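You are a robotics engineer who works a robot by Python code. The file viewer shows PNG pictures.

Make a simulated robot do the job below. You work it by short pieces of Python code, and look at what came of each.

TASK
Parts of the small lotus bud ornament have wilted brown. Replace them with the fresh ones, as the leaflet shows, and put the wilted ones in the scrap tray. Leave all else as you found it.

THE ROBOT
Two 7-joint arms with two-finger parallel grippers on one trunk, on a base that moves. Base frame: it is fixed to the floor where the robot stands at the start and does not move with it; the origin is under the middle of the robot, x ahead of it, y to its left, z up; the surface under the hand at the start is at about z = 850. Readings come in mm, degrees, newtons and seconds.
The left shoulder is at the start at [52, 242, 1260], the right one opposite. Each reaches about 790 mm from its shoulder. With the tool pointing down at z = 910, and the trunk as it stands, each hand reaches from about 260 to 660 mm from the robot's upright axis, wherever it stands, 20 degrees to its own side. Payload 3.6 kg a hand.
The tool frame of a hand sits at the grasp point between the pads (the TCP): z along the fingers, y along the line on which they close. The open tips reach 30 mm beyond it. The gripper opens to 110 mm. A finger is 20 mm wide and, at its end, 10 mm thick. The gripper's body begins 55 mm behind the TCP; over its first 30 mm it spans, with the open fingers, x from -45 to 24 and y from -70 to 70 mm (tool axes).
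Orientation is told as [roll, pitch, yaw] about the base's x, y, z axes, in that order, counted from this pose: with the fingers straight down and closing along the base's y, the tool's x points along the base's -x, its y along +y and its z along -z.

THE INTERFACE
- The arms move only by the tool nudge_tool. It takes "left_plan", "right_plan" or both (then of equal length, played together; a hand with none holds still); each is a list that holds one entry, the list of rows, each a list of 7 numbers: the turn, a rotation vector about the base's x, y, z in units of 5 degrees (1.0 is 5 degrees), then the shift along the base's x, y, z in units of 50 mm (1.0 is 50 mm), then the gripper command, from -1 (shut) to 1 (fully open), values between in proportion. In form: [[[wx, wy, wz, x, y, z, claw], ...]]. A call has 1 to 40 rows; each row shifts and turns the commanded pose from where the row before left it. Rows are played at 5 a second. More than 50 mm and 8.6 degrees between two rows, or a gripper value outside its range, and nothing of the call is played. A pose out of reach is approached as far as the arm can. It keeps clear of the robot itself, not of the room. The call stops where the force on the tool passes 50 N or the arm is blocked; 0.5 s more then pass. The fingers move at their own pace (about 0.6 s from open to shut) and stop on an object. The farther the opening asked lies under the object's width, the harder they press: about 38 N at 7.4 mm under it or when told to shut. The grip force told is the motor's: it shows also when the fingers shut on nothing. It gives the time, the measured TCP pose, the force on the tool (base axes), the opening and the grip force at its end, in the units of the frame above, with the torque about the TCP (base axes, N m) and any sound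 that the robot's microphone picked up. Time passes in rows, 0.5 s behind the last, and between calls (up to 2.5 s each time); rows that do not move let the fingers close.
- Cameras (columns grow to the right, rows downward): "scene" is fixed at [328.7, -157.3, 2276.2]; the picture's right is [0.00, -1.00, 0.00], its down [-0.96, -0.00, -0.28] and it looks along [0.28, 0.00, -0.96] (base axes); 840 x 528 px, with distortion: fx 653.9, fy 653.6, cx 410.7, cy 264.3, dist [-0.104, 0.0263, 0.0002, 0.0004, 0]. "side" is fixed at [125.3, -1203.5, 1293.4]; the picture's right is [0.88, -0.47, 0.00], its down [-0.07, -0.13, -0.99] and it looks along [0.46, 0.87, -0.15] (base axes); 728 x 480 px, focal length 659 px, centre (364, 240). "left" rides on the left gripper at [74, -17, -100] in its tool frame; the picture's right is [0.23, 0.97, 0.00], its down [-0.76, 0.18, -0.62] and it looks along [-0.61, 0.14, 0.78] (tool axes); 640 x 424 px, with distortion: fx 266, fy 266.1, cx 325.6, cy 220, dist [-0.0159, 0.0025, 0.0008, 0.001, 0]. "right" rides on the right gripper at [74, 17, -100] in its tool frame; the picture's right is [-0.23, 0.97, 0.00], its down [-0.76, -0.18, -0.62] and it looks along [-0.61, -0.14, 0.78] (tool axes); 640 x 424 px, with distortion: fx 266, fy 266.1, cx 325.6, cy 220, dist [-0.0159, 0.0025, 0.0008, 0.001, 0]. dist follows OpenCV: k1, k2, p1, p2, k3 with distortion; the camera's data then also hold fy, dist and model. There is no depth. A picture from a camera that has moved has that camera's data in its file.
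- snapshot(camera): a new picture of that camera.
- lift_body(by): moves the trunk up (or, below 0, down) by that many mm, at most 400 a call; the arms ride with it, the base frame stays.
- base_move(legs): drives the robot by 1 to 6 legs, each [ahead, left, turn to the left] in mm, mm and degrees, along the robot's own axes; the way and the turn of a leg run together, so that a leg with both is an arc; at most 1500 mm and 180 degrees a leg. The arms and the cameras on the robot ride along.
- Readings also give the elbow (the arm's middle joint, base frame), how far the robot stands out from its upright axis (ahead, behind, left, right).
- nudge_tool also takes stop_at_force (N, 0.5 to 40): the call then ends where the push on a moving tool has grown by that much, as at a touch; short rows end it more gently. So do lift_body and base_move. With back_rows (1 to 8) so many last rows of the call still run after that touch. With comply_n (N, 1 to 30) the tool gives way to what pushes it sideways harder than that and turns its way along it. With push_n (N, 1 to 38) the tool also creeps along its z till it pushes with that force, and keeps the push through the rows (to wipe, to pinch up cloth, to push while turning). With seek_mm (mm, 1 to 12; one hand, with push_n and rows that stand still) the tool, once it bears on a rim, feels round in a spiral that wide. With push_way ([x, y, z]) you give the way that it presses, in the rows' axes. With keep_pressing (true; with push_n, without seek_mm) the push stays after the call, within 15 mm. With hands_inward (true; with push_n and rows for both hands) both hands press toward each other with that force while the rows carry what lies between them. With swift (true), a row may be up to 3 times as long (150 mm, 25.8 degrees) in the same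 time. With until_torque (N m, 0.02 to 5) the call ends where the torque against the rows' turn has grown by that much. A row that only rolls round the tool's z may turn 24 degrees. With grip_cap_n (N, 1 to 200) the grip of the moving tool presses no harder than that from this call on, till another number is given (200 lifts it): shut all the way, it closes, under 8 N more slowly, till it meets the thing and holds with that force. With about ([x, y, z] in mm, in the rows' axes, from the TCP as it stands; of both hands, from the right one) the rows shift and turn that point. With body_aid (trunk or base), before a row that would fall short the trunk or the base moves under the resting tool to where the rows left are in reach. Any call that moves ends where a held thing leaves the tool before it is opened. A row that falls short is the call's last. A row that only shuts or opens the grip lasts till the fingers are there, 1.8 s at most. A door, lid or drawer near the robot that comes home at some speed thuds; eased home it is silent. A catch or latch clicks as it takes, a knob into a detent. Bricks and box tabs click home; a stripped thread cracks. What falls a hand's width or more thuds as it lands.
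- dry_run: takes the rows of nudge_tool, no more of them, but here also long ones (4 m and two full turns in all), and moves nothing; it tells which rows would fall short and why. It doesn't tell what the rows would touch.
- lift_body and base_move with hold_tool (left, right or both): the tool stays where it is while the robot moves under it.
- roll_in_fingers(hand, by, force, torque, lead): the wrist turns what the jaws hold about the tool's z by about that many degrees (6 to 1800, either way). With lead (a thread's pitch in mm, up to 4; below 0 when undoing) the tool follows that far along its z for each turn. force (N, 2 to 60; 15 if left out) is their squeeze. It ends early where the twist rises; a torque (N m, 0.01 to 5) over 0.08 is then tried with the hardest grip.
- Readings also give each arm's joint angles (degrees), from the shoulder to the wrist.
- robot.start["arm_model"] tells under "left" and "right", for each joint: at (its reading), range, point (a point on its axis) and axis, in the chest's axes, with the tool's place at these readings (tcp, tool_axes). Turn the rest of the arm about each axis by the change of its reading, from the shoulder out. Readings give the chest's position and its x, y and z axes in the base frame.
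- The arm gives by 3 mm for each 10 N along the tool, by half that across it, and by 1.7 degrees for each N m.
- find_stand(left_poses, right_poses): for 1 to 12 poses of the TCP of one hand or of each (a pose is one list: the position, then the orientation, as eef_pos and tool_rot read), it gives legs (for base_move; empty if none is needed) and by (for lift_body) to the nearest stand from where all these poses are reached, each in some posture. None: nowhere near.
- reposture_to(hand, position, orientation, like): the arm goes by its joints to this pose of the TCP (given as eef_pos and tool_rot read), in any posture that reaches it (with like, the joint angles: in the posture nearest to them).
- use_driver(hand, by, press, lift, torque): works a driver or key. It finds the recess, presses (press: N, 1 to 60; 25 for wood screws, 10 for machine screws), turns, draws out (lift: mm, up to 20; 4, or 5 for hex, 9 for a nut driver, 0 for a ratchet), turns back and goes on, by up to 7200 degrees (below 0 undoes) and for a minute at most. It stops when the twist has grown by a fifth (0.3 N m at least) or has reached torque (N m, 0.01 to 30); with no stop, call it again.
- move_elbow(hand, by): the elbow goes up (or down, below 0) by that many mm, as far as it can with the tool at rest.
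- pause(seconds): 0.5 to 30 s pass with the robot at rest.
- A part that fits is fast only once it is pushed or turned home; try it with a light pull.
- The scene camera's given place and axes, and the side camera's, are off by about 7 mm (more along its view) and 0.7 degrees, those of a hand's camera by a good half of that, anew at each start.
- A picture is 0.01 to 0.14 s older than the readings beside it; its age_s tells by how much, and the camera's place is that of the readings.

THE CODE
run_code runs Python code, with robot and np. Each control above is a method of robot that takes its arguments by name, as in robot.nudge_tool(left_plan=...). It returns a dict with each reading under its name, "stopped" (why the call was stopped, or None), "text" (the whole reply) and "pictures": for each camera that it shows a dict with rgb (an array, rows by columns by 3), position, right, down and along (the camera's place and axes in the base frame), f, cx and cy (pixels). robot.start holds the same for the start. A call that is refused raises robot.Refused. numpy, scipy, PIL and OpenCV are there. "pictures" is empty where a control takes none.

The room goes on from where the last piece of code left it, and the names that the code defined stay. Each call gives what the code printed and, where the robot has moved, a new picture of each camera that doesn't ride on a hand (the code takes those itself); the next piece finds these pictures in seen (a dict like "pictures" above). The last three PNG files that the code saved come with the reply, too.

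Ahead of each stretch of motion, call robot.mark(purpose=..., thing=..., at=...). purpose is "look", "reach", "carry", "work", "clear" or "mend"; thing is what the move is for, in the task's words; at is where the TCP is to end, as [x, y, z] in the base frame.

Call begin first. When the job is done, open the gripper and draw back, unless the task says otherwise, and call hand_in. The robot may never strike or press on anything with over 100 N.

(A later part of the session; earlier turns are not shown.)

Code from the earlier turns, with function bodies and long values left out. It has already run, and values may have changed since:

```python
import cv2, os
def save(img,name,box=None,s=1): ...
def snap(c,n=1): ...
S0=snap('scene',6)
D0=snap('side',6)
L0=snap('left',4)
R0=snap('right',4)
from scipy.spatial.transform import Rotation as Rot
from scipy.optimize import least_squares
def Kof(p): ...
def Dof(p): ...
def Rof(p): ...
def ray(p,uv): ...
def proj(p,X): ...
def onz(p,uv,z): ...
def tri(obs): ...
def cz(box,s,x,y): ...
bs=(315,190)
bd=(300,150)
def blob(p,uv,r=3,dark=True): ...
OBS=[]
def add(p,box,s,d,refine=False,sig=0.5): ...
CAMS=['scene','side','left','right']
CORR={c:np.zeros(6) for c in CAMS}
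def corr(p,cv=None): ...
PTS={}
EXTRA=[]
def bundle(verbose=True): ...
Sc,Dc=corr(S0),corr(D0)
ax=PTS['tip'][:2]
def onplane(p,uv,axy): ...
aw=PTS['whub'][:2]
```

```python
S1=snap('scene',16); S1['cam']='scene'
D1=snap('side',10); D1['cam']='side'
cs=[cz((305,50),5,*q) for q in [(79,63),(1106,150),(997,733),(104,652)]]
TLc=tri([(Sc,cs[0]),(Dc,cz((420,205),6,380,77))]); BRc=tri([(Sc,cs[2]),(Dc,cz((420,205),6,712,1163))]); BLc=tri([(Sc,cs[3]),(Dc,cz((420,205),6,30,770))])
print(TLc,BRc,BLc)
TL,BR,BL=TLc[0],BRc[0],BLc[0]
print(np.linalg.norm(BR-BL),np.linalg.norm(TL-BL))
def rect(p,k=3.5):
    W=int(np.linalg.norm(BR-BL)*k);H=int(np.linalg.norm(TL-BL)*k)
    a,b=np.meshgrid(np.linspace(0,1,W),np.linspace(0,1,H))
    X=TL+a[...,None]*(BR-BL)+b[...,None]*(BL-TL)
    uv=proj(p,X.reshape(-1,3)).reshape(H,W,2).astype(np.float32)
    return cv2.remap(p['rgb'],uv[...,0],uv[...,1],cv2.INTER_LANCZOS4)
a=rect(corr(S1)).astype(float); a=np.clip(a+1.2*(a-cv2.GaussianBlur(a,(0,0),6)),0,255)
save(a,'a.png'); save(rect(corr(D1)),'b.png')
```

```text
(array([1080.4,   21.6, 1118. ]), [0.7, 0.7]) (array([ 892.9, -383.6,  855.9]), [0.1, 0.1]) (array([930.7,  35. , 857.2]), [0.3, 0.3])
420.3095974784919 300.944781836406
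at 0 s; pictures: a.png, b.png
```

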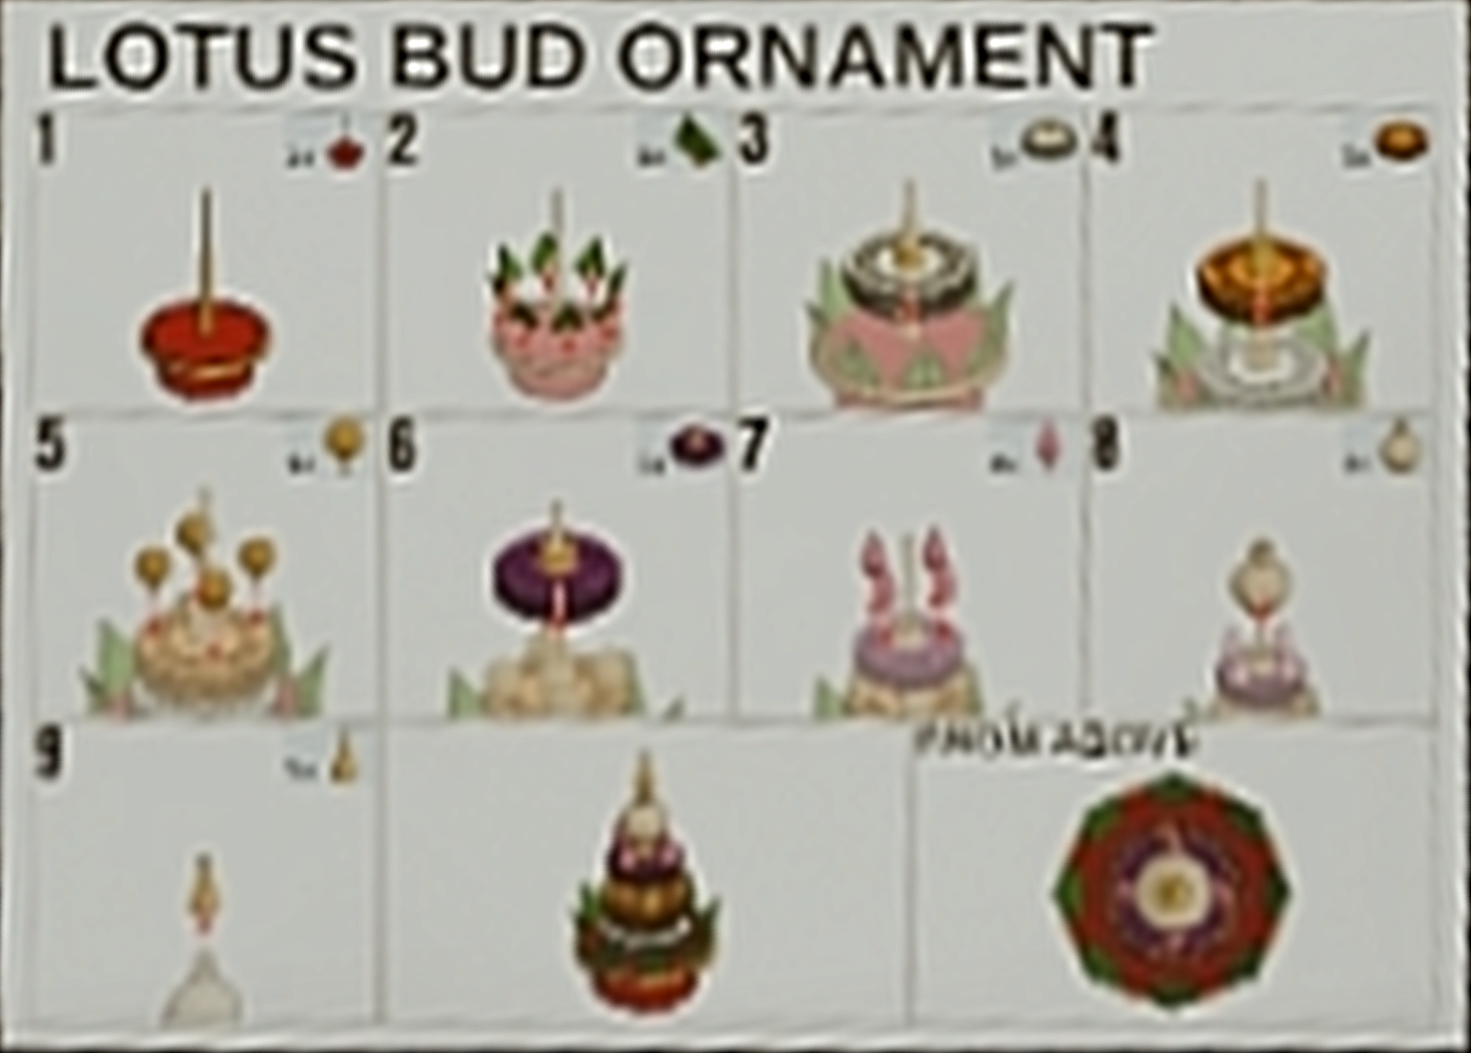

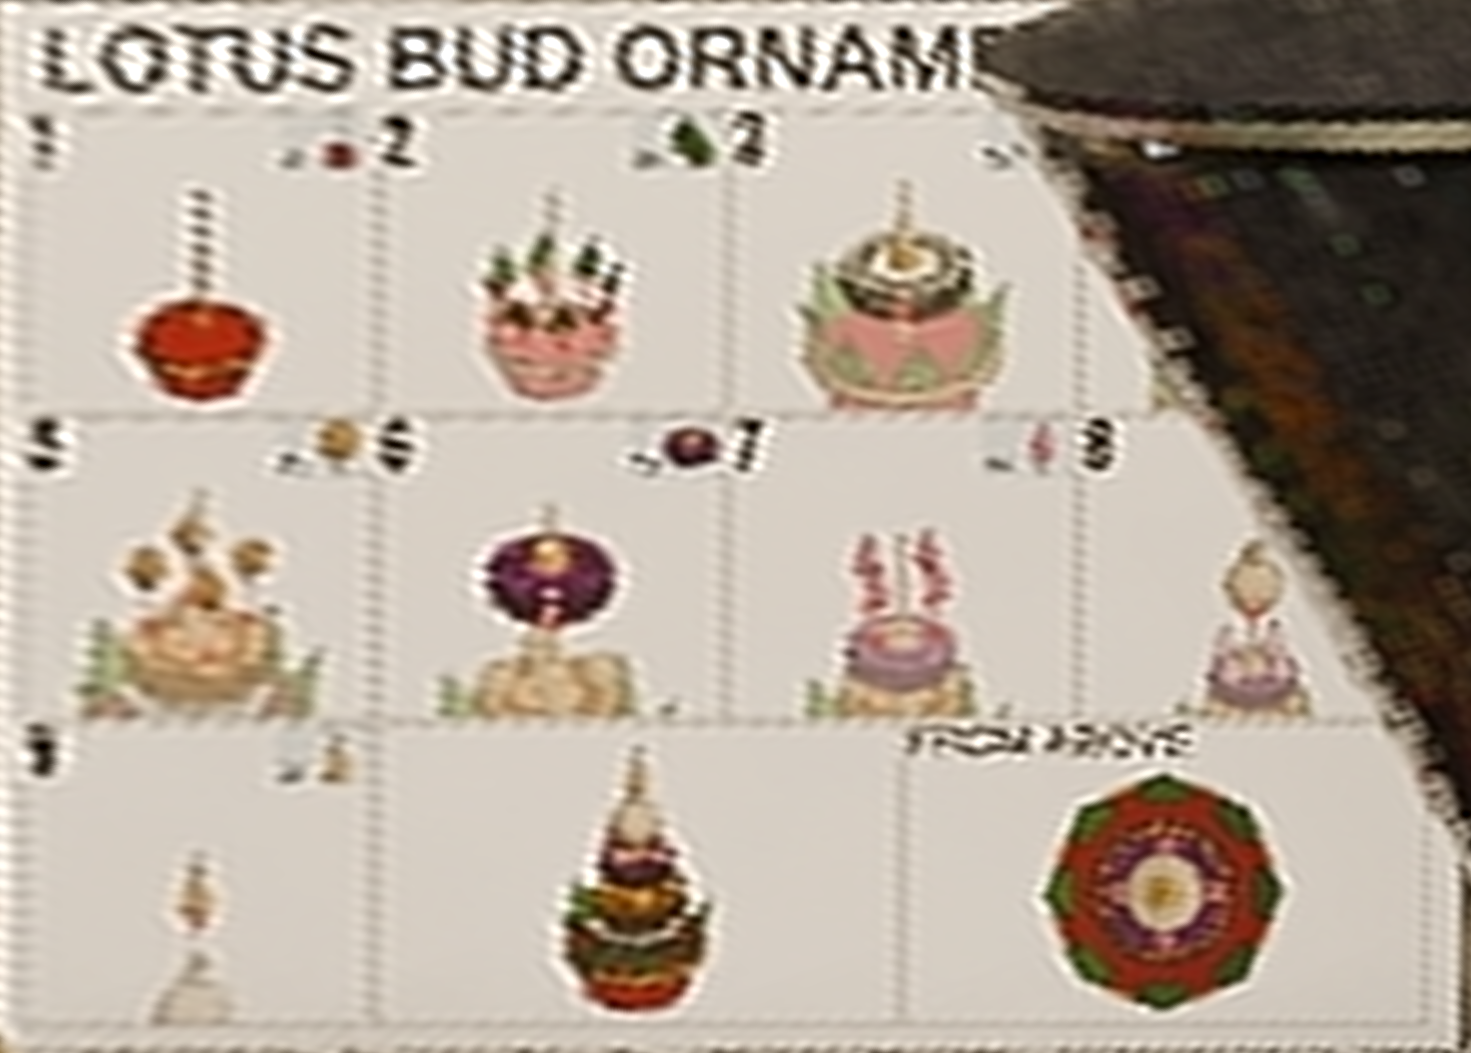

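```python
bD=(310,260)
tipsS=dict(L25=(372,98),L70=(130,305),L115=(110,608),L250=(893,640),L295=(910,322),L340=(686,104))
tipsD=dict(L70=(203,278),L160=(66,370),L115=(228,460),L250=(608,490),L295=(972,440),L340=(1060,352),L25=(868,265))
for k,v in tipsS.items():
    X=onz(Sc,cz(bs,8,*v),985); d=X[:2]-ax; print(k,X,np.linalg.norm(d).round(1),np.degrees(np.arctan2(d[1],d[0])).round(1), proj(Dc,X), (proj(Dc,X)-bD)*9)
for k,v in dict(p1=(422,497),p2=(662,372),p3=(325,240),p4=(562,143)).items():
    X=onz(Sc,cz(bs,8,*v),1121); d=X[:2]-ax; print(k,X,np.linalg.norm(d).round(1),np.degrees(np.arctan2(d[1],d[0])).round(1))
for k,v in dict(e1=(300,432),e2=(600,458),e3=(830,476),cornerL=(285,430),farL=(318,180)).items(): print(k,onz(Sc,v,851))
for k,v in dict(t1=(571,264),t2=(677,274),t3=(674,388),t4=(563,376)).items(): print(k,onz(Sc,v,890))
print('pot lid',onz(Sc,(655,135),1130),onz(Sc,(570,135),1130),onz(Sc,(655,212),1130),onz(Sc,(620,250),851))
print('base front',onz(Sc,(358,490),250),onz(Sc,(358,490),400))
for pos in [[754,-13,975],[690,-187,975],[637,-68,975]]:
    for h in ['left','right']:
        try:
            r=robot.find_stand(**{h+'_poses':[pos+[0,0,0]]}); print(h,pos,r['text'])
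        except Exception as e: print(e)
save(S1['rgb'],'a.png',(240,380,520,528),4)
```

```text
L25 [826.9 -60.1 985. ] 110.9 20.8 [[408.  291.8]] [[882.  286.1]]
L70 [768.9   1.8 985. ] 111.0 65.7 [[369.3 288.9]] [[533.9 260.4]]
L115 [686.6   3.9 985. ] 109.5 109.5 [[333.7 293. ]] [[213.1 296.6]]
L250 [ 679.1 -197.2  985. ] 107.3 -114.3 [[377.3 316. ]] [[605.3 503.6]]
L295 [ 765.1 -201.9  985. ] 110.8 -67.8 [[419.4 310.7]] [[984.6 456.5]]
L340 [ 825.6 -143.   985. ] 111.3 -23.1 [[429.4 300.3]] [[1074.8  362.4]]
p1 [ 675.7  -84.4 1121. ] 49.8 162.5
p2 [ 706.4 -139.6 1121. ] 43.6 -112.7
p3 [ 738.6  -60.2 1121. ] 42.0 68.5
p4 [ 763.1 -115.5 1121. ] 43.0 -22.0
e1 [355.2  68.7 851. ]
e2 [ 301.1 -570.7  851. ]
e3 [  251.5 -1084.3   851. ]
cornerL [359. 101. 851.]
farL [933.6  53.3 851. ]
t1 [ 719.4 -522.1  890. ]
t2 [ 697.4 -762.2  890. ]
t3 [ 444.8 -730.   890. ]
t4 [ 472.  -490.2  890. ]
pot lid [ 917.2 -646.  1130. ] [ 913.7 -475.2 1130. ] [ 755.  -628.2 1130. ] [ 764.7 -649.5  851. ]
base front [199.6 -15.1 250. ] [209.  -25.7 400. ]
left [754, -13, 975] legs: [[75.0, -75.0, 0.0], [0.0, 0.0, -30.0]]
by: -200.0
right [754, -13, 975] legs: [[75.0, 75.0, 0.0], [0.0, 0.0, 30.0]]
by: -200.0
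left [690, -187, 975] legs: [[75.0, -75.0, 0.0], [0.0, 0.0, -30.0]]
by: -200.0
right [690, -187, 975] legs: [[75.0, 0.0, 0.0], [0.0, 0.0, 15.0]]
by: -100.0
left [637, -68, 975] legs: [[75.0, -75.0, 0.0], [0.0, 0.0, -15.0]]
by: -100.0
right [637, -68, 975] legs: [[75.0, 0.0, 0.0], [0.0, 0.0, 15.0]]
by: 0.0
at 0 s; pictures: scene, side, a.png
```

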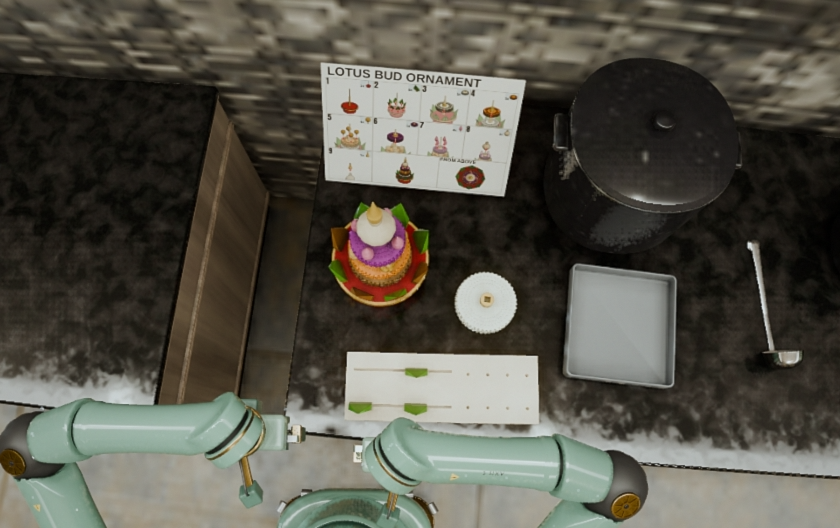

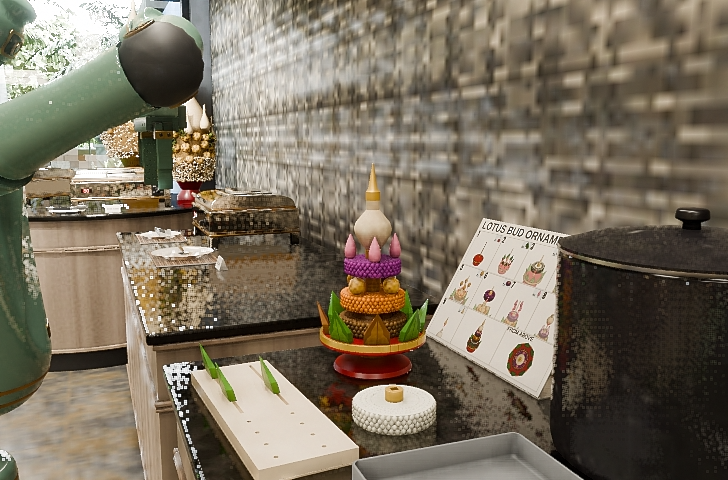

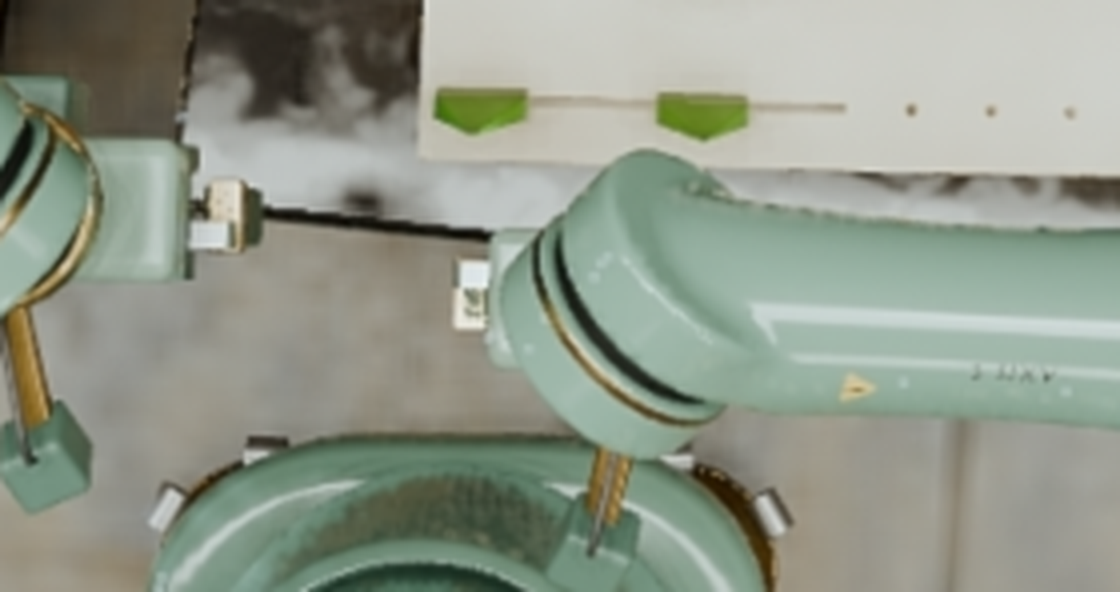

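```python
Rc,Lc=corr(R0),corr(L0)
for uv in [(0,205),(400,138),(780,76),(625,1)]: print(uv,onz(Rc,(uv[0]/2,uv[1]/2),0),onz(Rc,(uv[0]/2,uv[1]/2),100))
for uv in [(0,268),(400,195),(880,115)]: print(uv,onz(Rc,(uv[0]/2,uv[1]/2),820))
for z in (0,100,300): print(z,proj(Rc,[[270,0,z],[270,-200,z],[200,0,z]]))
save(R0['rgb'],'a.png',(150,0,500,90),4)
save(D0['rgb'],'b.png',(0,0,260,480),2.5)
for poses in [[[759,-15,955,0,0,-112]],[[759,-15,955,0,-15,-22]],[[759,-15,955,0,-45,-22]],[[759,-15,955,0,-30,-22]],[[710,-94,1290,0,-45,-22]],[[710,-94,1290,0,-45,-22],[710,-94,980,0,-45,-22],[759,-15,955,0,-45,-22],[560,-600,950,0,-45,-22]]]:
    print(poses,robot.find_stand(right_poses=poses)['text'].replace('\n',' '))
```

```text
(0, 205) [  206.8 -1757.7     0. ] [  208.9 -1637.9   100. ]
(400, 138) [ 307.5 -727.     0. ] [ 302.2 -683.2  100. ]
(780, 76) [385.1 118.4   0. ] [374.1 100.1 100. ]
(625, 1) [ 190.6 -171.     0. ] [ 193.9 -168.1  100. ]
(0, 268) [ 273.9 -835.8  820. ]
(400, 195) [ 307.9 -391.5  820. ]
(880, 115) [343.1  50.9 820. ]
0 [[358.3  12.8]
 [310.6  26.3]
 [355.6  -9.1]]
100 [[360.9  12.8]
 [309.5  27.4]
 [358.1 -10.8]]
300 [[367.7  13.1]
 [306.6  30.3]
 [364.7 -15.2]]
[[759, -15, 955, 0, 0, -112]] legs: [[75.0, 75.0, 0.0], [0.0, 0.0, 30.0]] by: -200.0
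[[759, -15, 955, 0, -15, -22]] legs: [[75.0, 0.0, 0.0], [0.0, 0.0, 30.0]] by: -100.0
[[759, -15, 955, 0, -45, -22]] legs: [[75.0, 75.0, 0.0]] by: -200.0
[[759, -15, 955, 0, -30, -22]] legs: [[75.0, 75.0, 0.0], [0.0, 0.0, 15.0]] by: -100.0
[[710, -94, 1290, 0, -45, -22]] legs: [[75.0, 0.0, 0.0], [0.0, 0.0, 15.0]] by: 0.0
[[710, -94, 1290, 0, -45, -22], [710, -94, 980, 0, -45, -22], [759, -15, 955, 0, -45, -22], [560, -600, 950, 0, -45, -22]] legs: [[75.0, 75.0, 0.0], [0.0, 0.0, 15.0]] by: -100.0
at 0 s; pictures: scene, side, a.png, b.png
```

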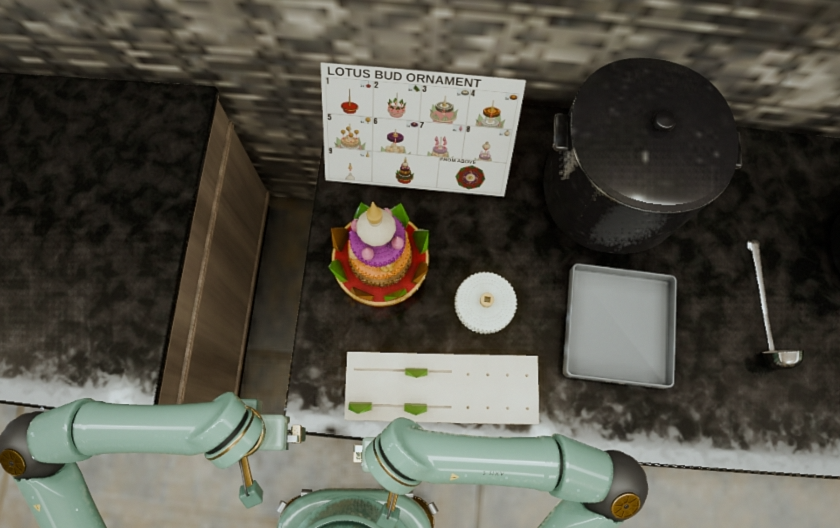

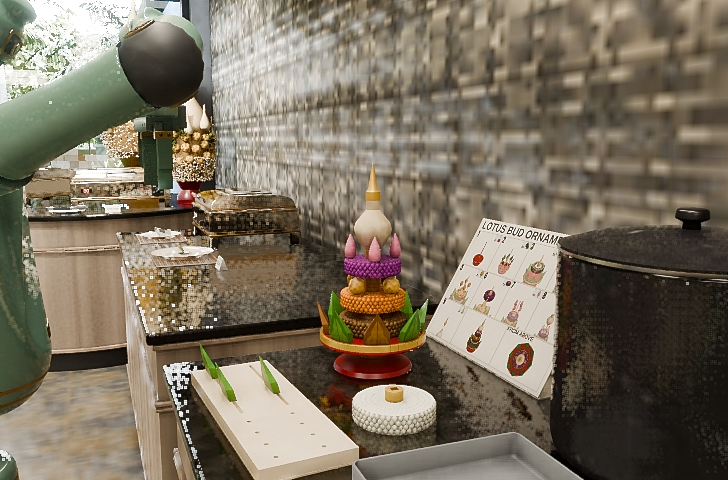

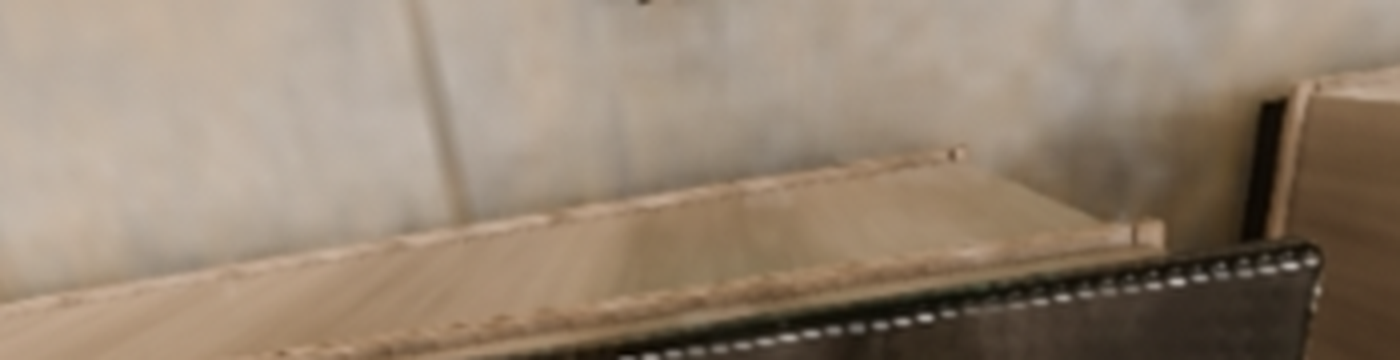

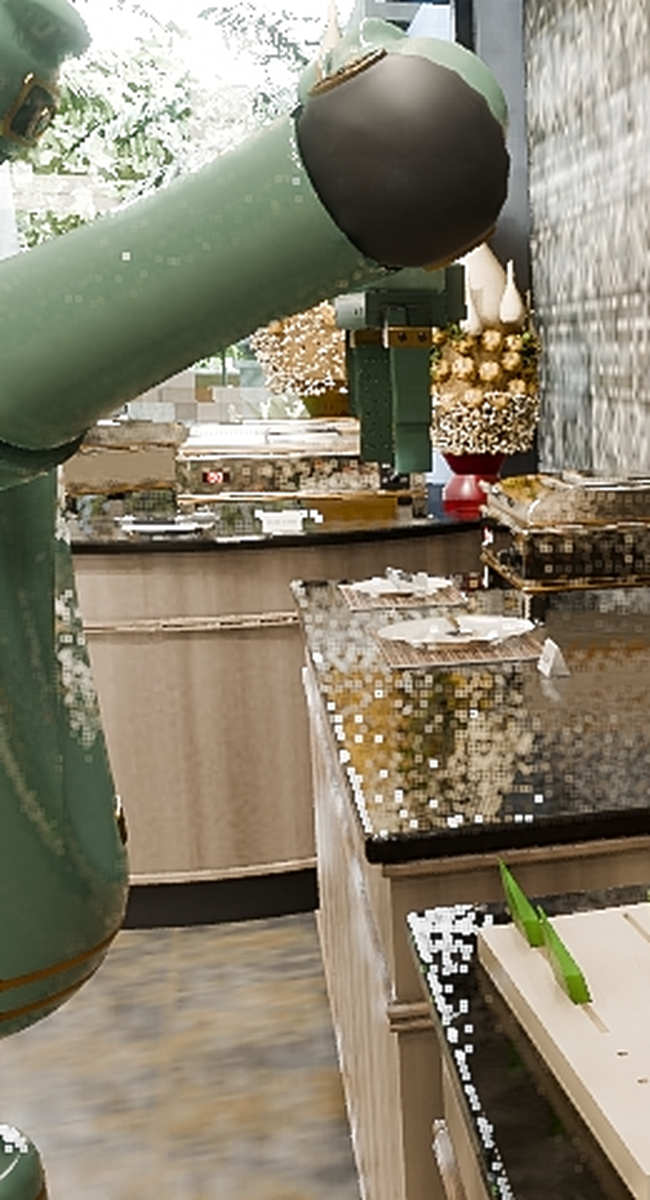

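```python
AM=robot.start['arm_model']['right']
q0=np.array(AM['at']); RNG=np.array(AM['range']); AP=np.array(AM['point']); AA=np.array(AM['axis']); AA/=np.linalg.norm(AA,axis=1)[:,None]
T0p=np.array(AM['tcp']); T0R=np.array(AM['tool_axes']).T
u,_,v=np.linalg.svd(T0R); T0R=u@v
def rodr(a,t):
    K=np.array([[0,-a[2],a[1]],[a[2],0,-a[0]],[-a[1],a[0],0]]); return np.eye(3)+np.sin(t)*K+(1-np.cos(t))*K@K
def fk(q):
    R=np.eye(3);t=np.zeros(3);pts=[];axs=[]
    for i in range(7):
        pts.append(R@AP[i]+t); axs.append(R@AA[i])
        Ri=rodr(AA[i],np.radians(q[i]-q0[i])); t=t+R@(AP[i]-Ri@AP[i]); R=R@Ri
    return R@T0p+t,R@T0R,np.array(pts),np.array(axs)
RD=np.diag([-1.,1,-1])
def Rrpy(rpy): return Rot.from_euler('xyz',rpy,degrees=True).as_matrix()@RD
def rpyR(R): return Rot.from_matrix(R@RD).as_euler('xyz',degrees=True)
def Rt(az,tilt): return Rrpy([0,-tilt,az])
print(Rt(0,45)[:,2],Rt(-22,45)[:,2].round(2).tolist())
def chest(bx,by,h,dz=0):
    Rz=Rot.from_euler('z',h,degrees=True).as_matrix()
    return np.array([bx,by,0])+Rz@np.array([32.7,0,1262.1+dz]),Rz@np.array([[0.996,0,-0.0891],[0,1,0],[0.0891,0,0.996]]).T
def ik(p,R,ch,q,it=60):
    c,C=ch; p=C.T@(p-c); R=C.T@R; q=np.array(q,float)
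    for _ in range(it):
        P_,R_,pts,axs=fk(q)
        e=np.r_[(p-P_)/200,Rot.from_matrix(R@R_.T).as_rotvec()]
        if np.linalg.norm(e)<1e-3: break
        J=np.vstack([np.cross(axs,P_-pts).T/200,axs.T])
        m=np.minimum(q-RNG[:,0],RNG[:,1]-q); w=np.clip(m/25,0.03,1)
        dq=w*(J.T@np.linalg.solve((J*w)@J.T+1e-3*np.eye(6),e))
        dq*=min(1,0.3/np.abs(dq).max()); q=np.clip(q+np.degrees(dq),RNG[:,0],RNG[:,1])
    return q,np.linalg.norm(e)*200,c+fk(q)[2]@C.T
def dirv(a): return np.array([np.cos(np.radians(a)),np.sin(np.radians(a)),0])
def tcp_for(g,R,gz=20): return np.array(g,float)-gz*R[:,2]
A3=np.r_[ax,0]
def leafpose(a,z=935,lean=12): 
    R=Rt(a-180,lean); return tcp_for(A3+92*dirv(a)+[0,0,z],R),R
def ringpose(xy,z,az=-22.5): R=Rt(az,45); return tcp_for([xy[0],xy[1],z],R),R
seq=[('spire',ringpose(ax,1198)),('high',ringpose(ax,1310)),('parkS',ringpose((560,30),866)),('high',ringpose(ax,1310)),('parkB',ringpose((470,35),940)),('pur',ringpose(ax,1088)),('high',ringpose(ax,1270)),('parkP',ringpose((447,-370),925)),('high',ringpose(ax,1290)),('parkO',ringpose((800,-330),920)),('br',ringpose(ax,970)),('high',ringpose(ax,1270)),('tray',ringpose((590,-610),905,-50)),
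 ('W3',leafpose(-113)),('W2',leafpose(157)),('W1',leafpose(67)),('tray',(np.array([520,-540,900.]),Rt(-60,12))),('board',(np.array([410,-177,910.]),Rt(-1,12))),('W1',leafpose(67)),('board',(np.array([410,-60,910.]),Rt(-1,12))),('W3',leafpose(-113)),('white',ringpose((636,-331),900,-5))]
def follow(ch,seq,q=q0):
    c,C=ch; P_,R_,_,_=fk(q); p=c+C@P_;R=C@R_
    for n,(p2,R2) in seq:
        rv=Rot.from_matrix(R2@R.T).as_rotvec(); worst=0
        for s_ in np.linspace(0,1,11)[1:]:
            q,e,pts=ik(p+(p2-p)*s_,Rot.from_rotvec(rv*s_).as_matrix()@R,ch,q); worst=max(worst,e)
        p,R=p2,R2
        print(n,q.round(0),'err',round(e,1),round(worst,1),'elbow',pts[3].round(0),'wrist',pts[5].round(0),'d',np.linalg.norm(pts[5]-pts[1]).round(0))
follow(chest(100,150,20),seq)
```

```text
[ 0.7  0.  -0.7] [0.66, -0.26, -0.71]
spire [ 126.   71. -109.  117. -158.  111. -131.] err 0.0 0.0 elbow [ 437. -289. 1317.] wrist [ 586.  -42. 1346.] d 365.0
high [ 137.   65. -105.  106. -154.  123. -148.] err 0.0 0.0 elbow [ 439. -272. 1361.] wrist [ 586.  -42. 1458.] d 406.0
parkS [  99.   16. -147.  122. -164.   98.  -38.] err 42.2 42.2 elbow [ 542.  -19. 1259.] wrist [ 420.  118. 1035.] d 343.0
high [ 164.   56. -142.  106. -130.   99. -131.] err 0.0 33.7 elbow [ 400. -262. 1430.] wrist [ 586.  -42. 1458.] d 406.0
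parkB [ 106.    5. -147.  142. -164.  113.  -28.] err 12.5 33.5 elbow [ 528.   38. 1296.] wrist [ 330.  100. 1094.] d 250.0
pur [ 137.   64. -145.  119. -156.   86. -101.] err 0.0 25.0 elbow [ 446. -273. 1342.] wrist [ 586.  -42. 1236.] d 356.0
high [ 161.   59. -143.  111. -135.   97. -126.] err 0.0 0.0 elbow [ 407. -270. 1413.] wrist [ 586.  -42. 1418.] d 388.0
parkP [ 104.  147. -131.  126. -164.   36. -136.] err 28.0 28.0 elbow [  67. -320. 1203.] wrist [ 328. -309. 1077.] d 325.0
high [ 122.   67.  -89.  109. -164.  129. -153.] err 0.1 15.8 elbow [ 450. -273. 1328.] wrist [ 586.  -42. 1438.] d 397.0
parkO [  64.   77.  -88.   73. -150.   38. -115.] err 0.0 0.0 elbow [ 413. -310. 1210.] wrist [ 663. -273. 1069.] d 518.0
br [ 117.   58. -147.  112. -164.   76.  -79.] err 8.6 10.1 elbow [ 485. -238. 1306.] wrist [ 587.  -40. 1122.] d 382.0
high [ 162.   58. -145.  111. -133.   96. -125.] err 0.0 0.2 elbow [ 405. -268. 1417.] wrist [ 586.  -42. 1418.] d 388.0
tray [ 153.  124. -137.   59. -153.   46. -160.] err 0.0 0.2 elbow [ 262. -334. 1114.] wrist [ 495. -496. 1054.] d 550.0
W3 [ -32.  112.   -4.   91.  -77.   35. -172.] err 225.1 225.1 elbow [ 417. -301. 1335.] wrist [ 637. -252. 1153.] d 461.0
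W2 [ -51.  132.   17.  112. -112.   48.  -91.] err 0.0 168.2 elbow [ 491. -206. 1357.] wrist [ 598.  -46. 1140.] d 386.0
W1 [-66. 147.  31.  57. -74.  76. -55.] err 90.8 90.8 elbow [ 533. -117. 1325.] wrist [ 784.  -26. 1213.] d 556.0
tray [   1.   98.  -65.   60.  -47.   37. -167.] err 0.0 23.4 elbow [ 351. -348. 1278.] wrist [ 500. -506. 1086.] d 550.0
board [ -57.  142.  -33.  143.  -13.  -53. -169.] err 0.0 0.1 elbow [ 509. -174. 1350.] wrist [ 370. -176. 1096.] d 245.0
W1 [ -66.  146.   48.   60.  136.  -84. -172.] err 137.1 137.1 elbow [ 532. -116. 1330.] wrist [ 775.   23. 1258.] d 550.0
board [ -64.  147.   -4.  144.   22.  -62. -172.] err 52.9 115.9 elbow [ 529. -134. 1327.] wrist [ 392.  -71. 1080.] d 242.0
W3 [ -24.   99.    2.   92. -100.   48. -172.] err 227.0 227.0 elbow [ 384. -332. 1291.] wrist [ 633. -261. 1161.] d 460.0
white [ -40.  116.  -35.  102.  -33.  -43. -169.] err 0.0 164.8 elbow [ 428. -293. 1331.] wrist [ 488. -318. 1049.] d 422.0
at 0 s; pictures: none, as the robot has not moved
```

```python
SH=AP[1].copy(); WR=AP[5].copy()
def pk1(a,u,v):
    u=u-a*(a@u);v=v-a*(a@v); return np.arctan2(a@np.cross(u,v),u@v)
def dec3(a1,a2,a3,R):
    # R=R1 R2 R3
    v=R@a3; u=a3; c=a1@a2
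    al=(c*(a2@u)-a1@v)/(c*c-1); be=(c*(a1@v)-a2@u)/(c*c-1)
    n=np.cross(a1,a2); g2=(1-al*al-be*be-2*al*be*c)/(n@n)
    if g2<0: return [None,None]
    out=[]
    for sg in (1,-1):
        z=al*a1+be*a2+sg*np.sqrt(g2)*n
        t2=pk1(a2,u,z);t1=pk1(a1,z,v)
        R3=(rodr(a1,t1)@rodr(a2,t2)).T@R
        w=np.cross(a3,a2); out.append(np.degrees([t1,t2,pk1(a3,w,R3@w)]))
    return out
q4g=np.linspace(2,144,285); d4=np.array([np.linalg.norm(AP[3]+rodr(AA[3],np.radians(t-q0[3]))@(WR-AP[3])-SH) for t in q4g])
print('reach',d4.max(),q4g[d4.argmax()],d4.min())
i0=d4.argmax()
wrap=lambda a:(a+180)%360-180
def frame(a,b):
    a=a/np.linalg.norm(a); b=b-a*(a@b); b/=np.linalg.norm(b); return np.array([a,b,np.cross(a,b)]).T
def aik(p,R,ch,phi):
    c,C=ch; p=C.T@(p-c); R=C.T@R
    Rw=R@T0R.T; w=p+Rw@(WR-T0p); d=np.linalg.norm(w-SH)
    if d>d4.max() or d<d4.min(): return []
    q4=np.interp(-d,-d4[i0:],q4g[i0:]); R4=rodr(AA[3],np.radians(q4-q0[3]))
    w0=AP[3]+R4@(WR-AP[3])-SH
    n=(w-SH)/d; dn=np.array([0,0,-1.]); dn-=n*(n@dn); dn/=np.linalg.norm(dn)
    e=rodr(n,-np.radians(phi))@dn   # 0: elbow down, 90: out to the right
    Rs=frame(n,e)@frame(w0,AP[3]-SH).T
    out=[]
    for s_ in dec3(AA[0],AA[1],AA[2],Rs):
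        if s_ is None: continue
        for b,t in enumerate(dec3(AA[4],AA[5],AA[6],(Rs@R4).T@Rw)):
            if t is None: continue
            q=np.r_[wrap(q0[:3]+s_),q4,wrap(q0[4:]+t)]
            out.append((q,np.minimum(q-RNG[:,0],RNG[:,1]-q).min()))
    return out
ch0=chest(0,0,0)
for ph in (90,110,120,130): print(ph,[(q.round(0).tolist(),round(m)) for q,m in aik(np.array([313.5,-149.6,1253.6]),RD,ch0,ph) if m>0])
def table(ch,seq,phis=(0,20,40,60,80,100,120,140)):
    for n,(p,R) in seq:
        s=f'{n:7s}'
        for sg in (1,-1):
            s+=' |'
            for ph in phis:
                c=[(m,q) for q,m in aik(p,R,ch,ph) if q[5]*sg>0]
                if c:
                    m,q=max(c,key=lambda t:t[0]); s+=f' {q[4]:4.0f},{q[6]:4.0f}' + ('*' if m<3 else ' ')
                else: s+='     -     '
        print(s)
table(chest(100,150,20),seq,(20,45,70,95,120))
```

```text
reach 602.9772616236181 11.0 241.94618305442984
90 [([115.0, 41.0, -73.0, 124.0, -108.0, 132.0, -139.0], 20), ([-65.0, 139.0, 107.0, 124.0, -108.0, 132.0, -139.0], 1)]
110 [([138.0, 42.0, -99.0, 124.0, 162.0, -109.0, 115.0], 2), ([138.0, 42.0, -99.0, 124.0, -88.0, 109.0, -135.0], 20), ([-42.0, 138.0, 81.0, 124.0, 162.0, -109.0, 115.0], 2), ([-42.0, 138.0, 81.0, 124.0, -88.0, 109.0, -135.0], 9)]
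120 [([149.0, 40.0, -111.0, 124.0, 162.0, -99.0, 104.0], 2), ([149.0, 40.0, -111.0, 124.0, -79.0, 99.0, -137.0], 20), ([-31.0, 140.0, 69.0, 124.0, 162.0, -99.0, 104.0], 2), ([-31.0, 140.0, 69.0, 124.0, -79.0, 99.0, -137.0], 7)]
130 [([158.0, 36.0, -122.0, 124.0, -70.0, 91.0, -139.0], 12), ([-22.0, 144.0, 58.0, 124.0, -70.0, 91.0, -139.0], 3)]
spire   |     -       130, 157*  177,-156* -154,-127  -133,-107  |     -       105, 132*   96, 123    94, 120    93, 119 
high    |     -          -      -179,-169* -143,-140  -117,-124  |     -          -       115, 125   110, 114   112, 105 
parkS   |  112,-148   118,-136   130,-117   150, -90   172, -61* |    7, 106    29, 135    49, 162    62,-179*   68,-166 
high    |     -          -      -179,-169* -143,-140  -117,-124  |     -          -       115, 125   110, 114   112, 105 
parkB   |   75,-177*     -          -          -       174, -54* |   30, 139*     -          -          -        96,-132*
pur     |  123, 158   146,-175*  171,-144* -167,-117* -151, -93  |   52,  88    67, 107    73, 118    75, 125    74, 132 
high    |     -          -       180,-164* -146,-135  -122,-118  |     -          -       109, 125   105, 116   105, 110 
parkP   | -165, 132* -156, 158  -154,-174* -166,-138*  164, -90* |   67,   5    62,  16    53,  32    33,  61*    0, 106 
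high    |     -          -      -180,-166* -145,-137  -120,-121  |     -          -       112, 125   108, 115   109, 107 
parkO   |  175, 173* -173,-167* -162,-147* -153,-126  -148,-101  |   33,  32    41,  47    47,  62    50,  77    48,  96 
br      |  138,-177*  150,-156   165,-132* -180,-107* -168, -82* |   28,  73    41,  95    50, 113    55, 128    56, 142 
high    |     -          -       180,-164* -146,-135  -122,-118  |     -          -       109, 125   105, 116   105, 110 
tray    | -176, 169* -163,-174* -150,-156  -139,-137  -133,-114* |   36,  21    45,  34    53,  47    58,  61    58,  77*
W3      |  159,  57  -163,  85* -134, 103  -107, 113   -80, 115  |   96,  -7   101, -11   107, -16   116, -23   131, -35 
W2      |  122, 149*  164,-170* -164,-139* -141,-117  -123,-100  |   90, 117*   90, 117    91, 116    91, 116    92, 115 
W1      |  134,-108   167, -91* -160, -74  -130, -62  -100, -57  |   69,-174*   88,-170*  102,-171*  117,-176*  133, 176*
tray    |  167, 160* -168, 175* -143,-172* -118,-162   -91,-157  |   55,  48    72,  55    86,  57   100,  57   117,  51 
board   |  151, 118*  174, 153* -170,-178* -162,-150* -163,-121* |   77,  44*   74,  53*   69,  62*   61,  74*   49,  91*
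W1      |  134,-108   167, -91* -160, -74  -130, -62  -100, -57  |   69,-174*   88,-170*  102,-171*  117,-176*  133, 176*
board   |     -          -          -          -          -      |     -          -          -          -          -     
W3      |  159,  57  -163,  85* -134, 103  -107, 113   -80, 115  |   96,  -7   101, -11   107, -16   116, -23   131, -35 
white   | -165, 138* -153, 161  -147,-174* -153,-141   177, -88* |   60,   3    60,  15    56,  30    43,  55     8, 103
at 0 s; pictures: none, as the robot has not moved
```

```python
def tab2(ch,seq,phis=(15,40,65,90,115,140)):
    for n,(p,R) in seq:
        s=f'{n:7s}'
        for ph in phis:
            c=[(m,q) for q,m in aik(p,R,ch,ph) if q[5]<0 and q[1]<135 and q[2]<60]
            if c:
                m,q=max(c,key=lambda t:t[0]); s+=f' {q[4]:4.0f},{q[5]:4.0f},{q[6]:4.0f}[{m:3.0f}]'
            else: s+=' '*10+'-'+' '*9
        print(s)
def leafV(a,az,tilt,z=940): 
    R=Rt(az,tilt); return tcp_for(A3+92*dirv(a)+[0,0,z],R),R
seq=[('high',ringpose(ax,1310)),('parkS',ringpose((570,30),866)),('parkB',ringpose((470,35),940)),('parkP',ringpose((447,-370),925)),('parkO',ringpose((800,-330),920)),('br',ringpose(ax,970)),('tray',ringpose((590,-610),905,-50)),
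 ('W3',leafpose(-113)),('W2',leafpose(157)),('W1 0',leafpose(67,lean=0)),('W1 12',leafpose(67)),('W1 25',leafpose(67,lean=25)),('W1V',leafV(67,-23,25)),('brdV',(np.array([410,-187,910.]),Rt(89,25))),('trayL',(np.array([520,-540,900.]),Rt(-40,12))),('board',(np.array([410,-177,910.]),Rt(-1,12))),('boardA',(np.array([410,-60,910.]),Rt(-1,12))),('white',ringpose((636,-331),900,-5))]
for st in [(100,150,20),(100,60,10),(100,230,10)]:
    print(st); tab2(chest(*st),seq)
```

```text
(100, 150, 20)
high             -                   -           117,-152, 129[ 12]  111,-118, 115[ 26]  111, -90, 107[ 18]  116, -65,  97[-26]
parkS      3,-109,  99[ 24]   24,-124, 127[ 24]   44,-131, 154[ 18]   59,-128, 175[ -3]   66,-115,-171[  1]   68, -98,-160[ -6]
parkB     20,-149, 128[  2]          -                   -                   -            99,-142,-131[  2]   89,-112,-133[ -3]
parkP     67, -93,   3[-154]          -            55, -54,  28[ 13]   38, -39,  54[ -5]    7, -32,  97[-24]  -19, -40, 142[ 18]
parkO     31, -70,  28[ 55]   40, -65,  44[ 69]   46, -57,  59[ 71]   50, -46,  74[ 71]   49, -35,  92[ 33]   40, -24, 118[ -2]
br        25,-108,  68[ 31]   38,-110,  91[ 31]   48,-105, 109[ 31]   54, -95, 125[ 31]   56, -81, 139[ 11]   55, -66, 154[ 12]
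tray             -            44, -55,  32[ 54]   52, -46,  45[ 39]   57, -36,  58[ 25]   59, -24,  73[  6]   47, -13, 102[ 20]
W3        94,-150,  -6[ 14]  100,-127, -10[ 37]  106,-104, -15[ 58]  114, -81, -21[ 50]  127, -60, -32[  5]  150, -43, -51[ 14]
W2        89,-168, 116[ -4]   90,-144, 117[ 20]   91,-119, 116[ 32]   91, -94, 116[ 32]   92, -69, 115[  9]   93, -44, 114[ 12]
W1 0      71,-141,-178[ -6]   88,-129,-174[ -2]  100,-112,-176[ -4]  113, -94, 180[ -8]  128, -77, 172[  0]  148, -63, 160[ -2]
W1 12     64,-145,-176[ -4]   84,-137,-170[  2]  100,-124,-171[  1]  114,-108,-175[ -3]  129, -93, 178[ -6]  148, -79, 168[  2]
W1 25     49,-140,-180[ -8]   74,-138,-174[ -2]   95,-131,-172[ -0]  113,-120,-175[ -3]  131,-110,-180[ -8]  151,-100, 173[ -1]
W1V       43,-124,  84[ 39]   60,-120,  99[ 44]   72,-107, 108[ 56]   80, -90, 113[ 56]   86, -70, 115[ 22]   93, -50, 116[ -6]
brdV             -           120,-140, -32[ 18]  110,-106, -45[ 18]  107, -76, -54[ 12]  109, -48, -63[ 18]  124, -23, -83[ 18]
trayL     56,-107,  24[-113]   72, -98,  31[ 52]   87, -85,  33[ 36]  101, -70,  32[ 18]  119, -55,  27[ 10]  143, -42,  14[ 21]
board     77,-142,  42[  1]   75,-123,  51[  1]   70,-102,  60[  1]   63, -81,  71[  1]   52, -63,  87[  1]   34, -49, 112[  1]
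boardA           -                   -                   -                   -                   -                   -         
white     59, -82,   1[ 41]   61, -66,  13[ 42]   58, -49,  27[ 31]   47, -33,  48[ 14]   17, -23,  91[ 14]  -21, -27, 149[ 23]
(100, 60, 10)
high             -                   -           116,-164, 141[ -0]  110,-130, 126[ 34]  112,-104, 117[ 32]  119, -79, 108[  6]
parkS      4,-116, 109[ 25]   30,-129, 135[ 35]   53,-133, 158[ 14]   67,-125, 172[ -0]   75,-109,-179[ -7]   80, -89,-175[ -3]
parkB     28,-159, 138[  5]          -                   -           121,-174,-130[-10]  101,-130,-150[ 21]   97,-101,-155[  9]
parkP     45, -85,  19[  5]   39, -75,  40[  5]   30, -67,  64[  5]   19, -64,  92[  2]    9, -66, 122[  5]    4, -72, 152[  5]
parkO     21, -74,  43[ 45]   31, -72,  60[ 59]   41, -66,  75[ 71]   47, -58,  90[ 68]   52, -47, 104[ 28]   52, -35, 121[ -4]
br        17,-110,  79[ 30]   36,-115, 101[ 46]   51,-112, 119[ 46]   61,-102, 132[ 40]   67, -87, 142[ 24]   70, -69, 150[  0]
tray      26, -74,  38[ 53]   34, -70,  56[ 62]   40, -63,  73[ 53]   43, -55,  91[ 44]   42, -45, 110[ 54]   36, -35, 133[ 18]
W3        85,-143,  -1[ 21]   94,-124,  -1[ 40]  102,-102,  -4[ 62]  111, -81,  -9[ 53]  124, -61, -19[ 22]  147, -44, -36[ -8]
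W2        73,-157, 115[  7]   85,-142, 123[ 22]   91,-121, 125[ 43]   95, -97, 124[ 47]  100, -74, 121[ 25]  107, -51, 115[  0]
W1 0      51,-112, 168[  4]   73,-109, 172[  0]   95,-102, 172[ -0]  116, -95, 171[  1]  137, -87, 167[  5]  160, -81, 161[  4]
W1 12            -                   -                   -                   -                   -                   -         
W1 25            -                   -                   -                   -                   -                   -         
W1V       32,-114,  86[ 22]   53,-112,  99[ 33]   69,-103, 108[ 41]   82, -90, 112[ 43]   95, -74, 112[ 29]  109, -57, 108[  6]
brdV     125,-169,   0[ -5]  103,-125, -20[ 12]   96, -95, -25[ 12]   91, -67, -27[ 12]   86, -39, -26[ 12]   68, -13, -12[ 12]
trayL     60,-122,  46[ 42]   73,-110,  55[ 54]   83, -93,  59[ 50]   91, -73,  60[ 34]  100, -53,  58[ 41]  115, -33,  50[ 37]
board     68,-144,  73[  0]   71,-131,  88[  0]   69,-113,  99[  0]   64, -94, 111[  0]   56, -76, 125[  0]   43, -60, 144[  0]
boardA    71,-158, 111[  5]   78,-146, 127[  5]   77,-126, 135[  5]   74,-104, 143[  5]   68, -83, 152[  5]   58, -62, 165[ -4]
white     43, -80,  18[ 34]   44, -70,  36[ 34]   40, -60,  56[ 34]   32, -50,  80[ 34]   19, -44, 111[ 20]    5, -44, 145[  8]
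(100, 230, 10)
high             -           104,-161, 112[  3]  102,-131, 104[ 33]  104,-105,  98[ 34]  109, -81,  92[ 16]  118, -57,  83[-22]
parkS      4, -96,  82[ 25]   18,-107, 107[ 25]   33,-113, 132[ 25]   44,-112, 154[ 18]   52,-105, 172[ -0]   55, -93,-173[ -6]
parkB            -                   -                   -                   -                   -                   -         
parkP            -            67, -72,  12[ 32]   63, -53,  24[ 19]   50, -34,  43[ -1]   17, -22,  87[ 21]  -25, -28, 148[ 24]
parkO     33, -56,  14[ 43]   46, -51,  25[ 43]   57, -44,  35[ 43]   69, -34,  43[ 43]   81, -24,  49[ 38]   98, -12,  50[  4]
br        27, -99,  57[ 41]   38, -98,  77[ 41]   46, -92,  94[ 41]   51, -81, 110[ 41]   53, -68, 124[ 16]   50, -54, 141[-14]
tray             -                   -                   -                   -                   -                   -         
W3        82,-136, -27[ 28]   95,-120, -27[ 44]  107,-103, -30[ 57]  121, -85, -37[ 43]  138, -69, -47[ 22]  162, -57, -62[  0]
W2        76,-152,  92[ 12]   85,-135,  99[ 29]   89,-113, 100[ 42]   92, -90, 100[ 42]   96, -66,  98[ 15]  103, -42,  94[-14]
W1 0      60,-125, 162[ 10]   80,-118, 166[  6]   98,-107, 167[  5]  115, -95, 163[  9]  133, -82, 157[ 15]  155, -72, 148[  3]
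W1 12     47,-122, 161[ 11]   70,-119, 165[  7]   91,-113, 166[  6]  111,-105, 165[  7]  132, -96, 161[ 11]  153, -88, 155[  6]
W1 25            -                   -                   -                   -                   -                   -         
W1V       40,-115,  71[ 37]   57,-110,  84[ 52]   70, -99,  93[ 63]   80, -83,  98[ 59]   89, -65, 100[ 25]   99, -46,  98[ -2]
brdV             -           123,-143, -37[ 21]  117,-109, -52[ 30]  118, -81, -63[  9]  125, -56, -77[ 33]  148, -35,-102[ 16]
trayL            -                   -                   -                   -                   -                   -         
board     84,-147,  40[ 12]   82,-124,  45[ 12]   79,-100,  49[ 12]   74, -77,  55[  5]   66, -54,  66[ 12]   47, -34,  87[ 12]
boardA    72,-144,  59[  2]   73,-127,  71[  2]   70,-108,  81[  2]   64, -88,  92[  2]   55, -69, 107[  2]   40, -54, 128[  2]
white     62, -78,  -8[ 51]   68, -63,   1[ 59]   71, -46,  10[ 51]   71, -28,  21[ 42]   51, -10,  51[ 40]  -51, -13, 173[ -1]
at 0 s; pictures: none, as the robot has not moved
```

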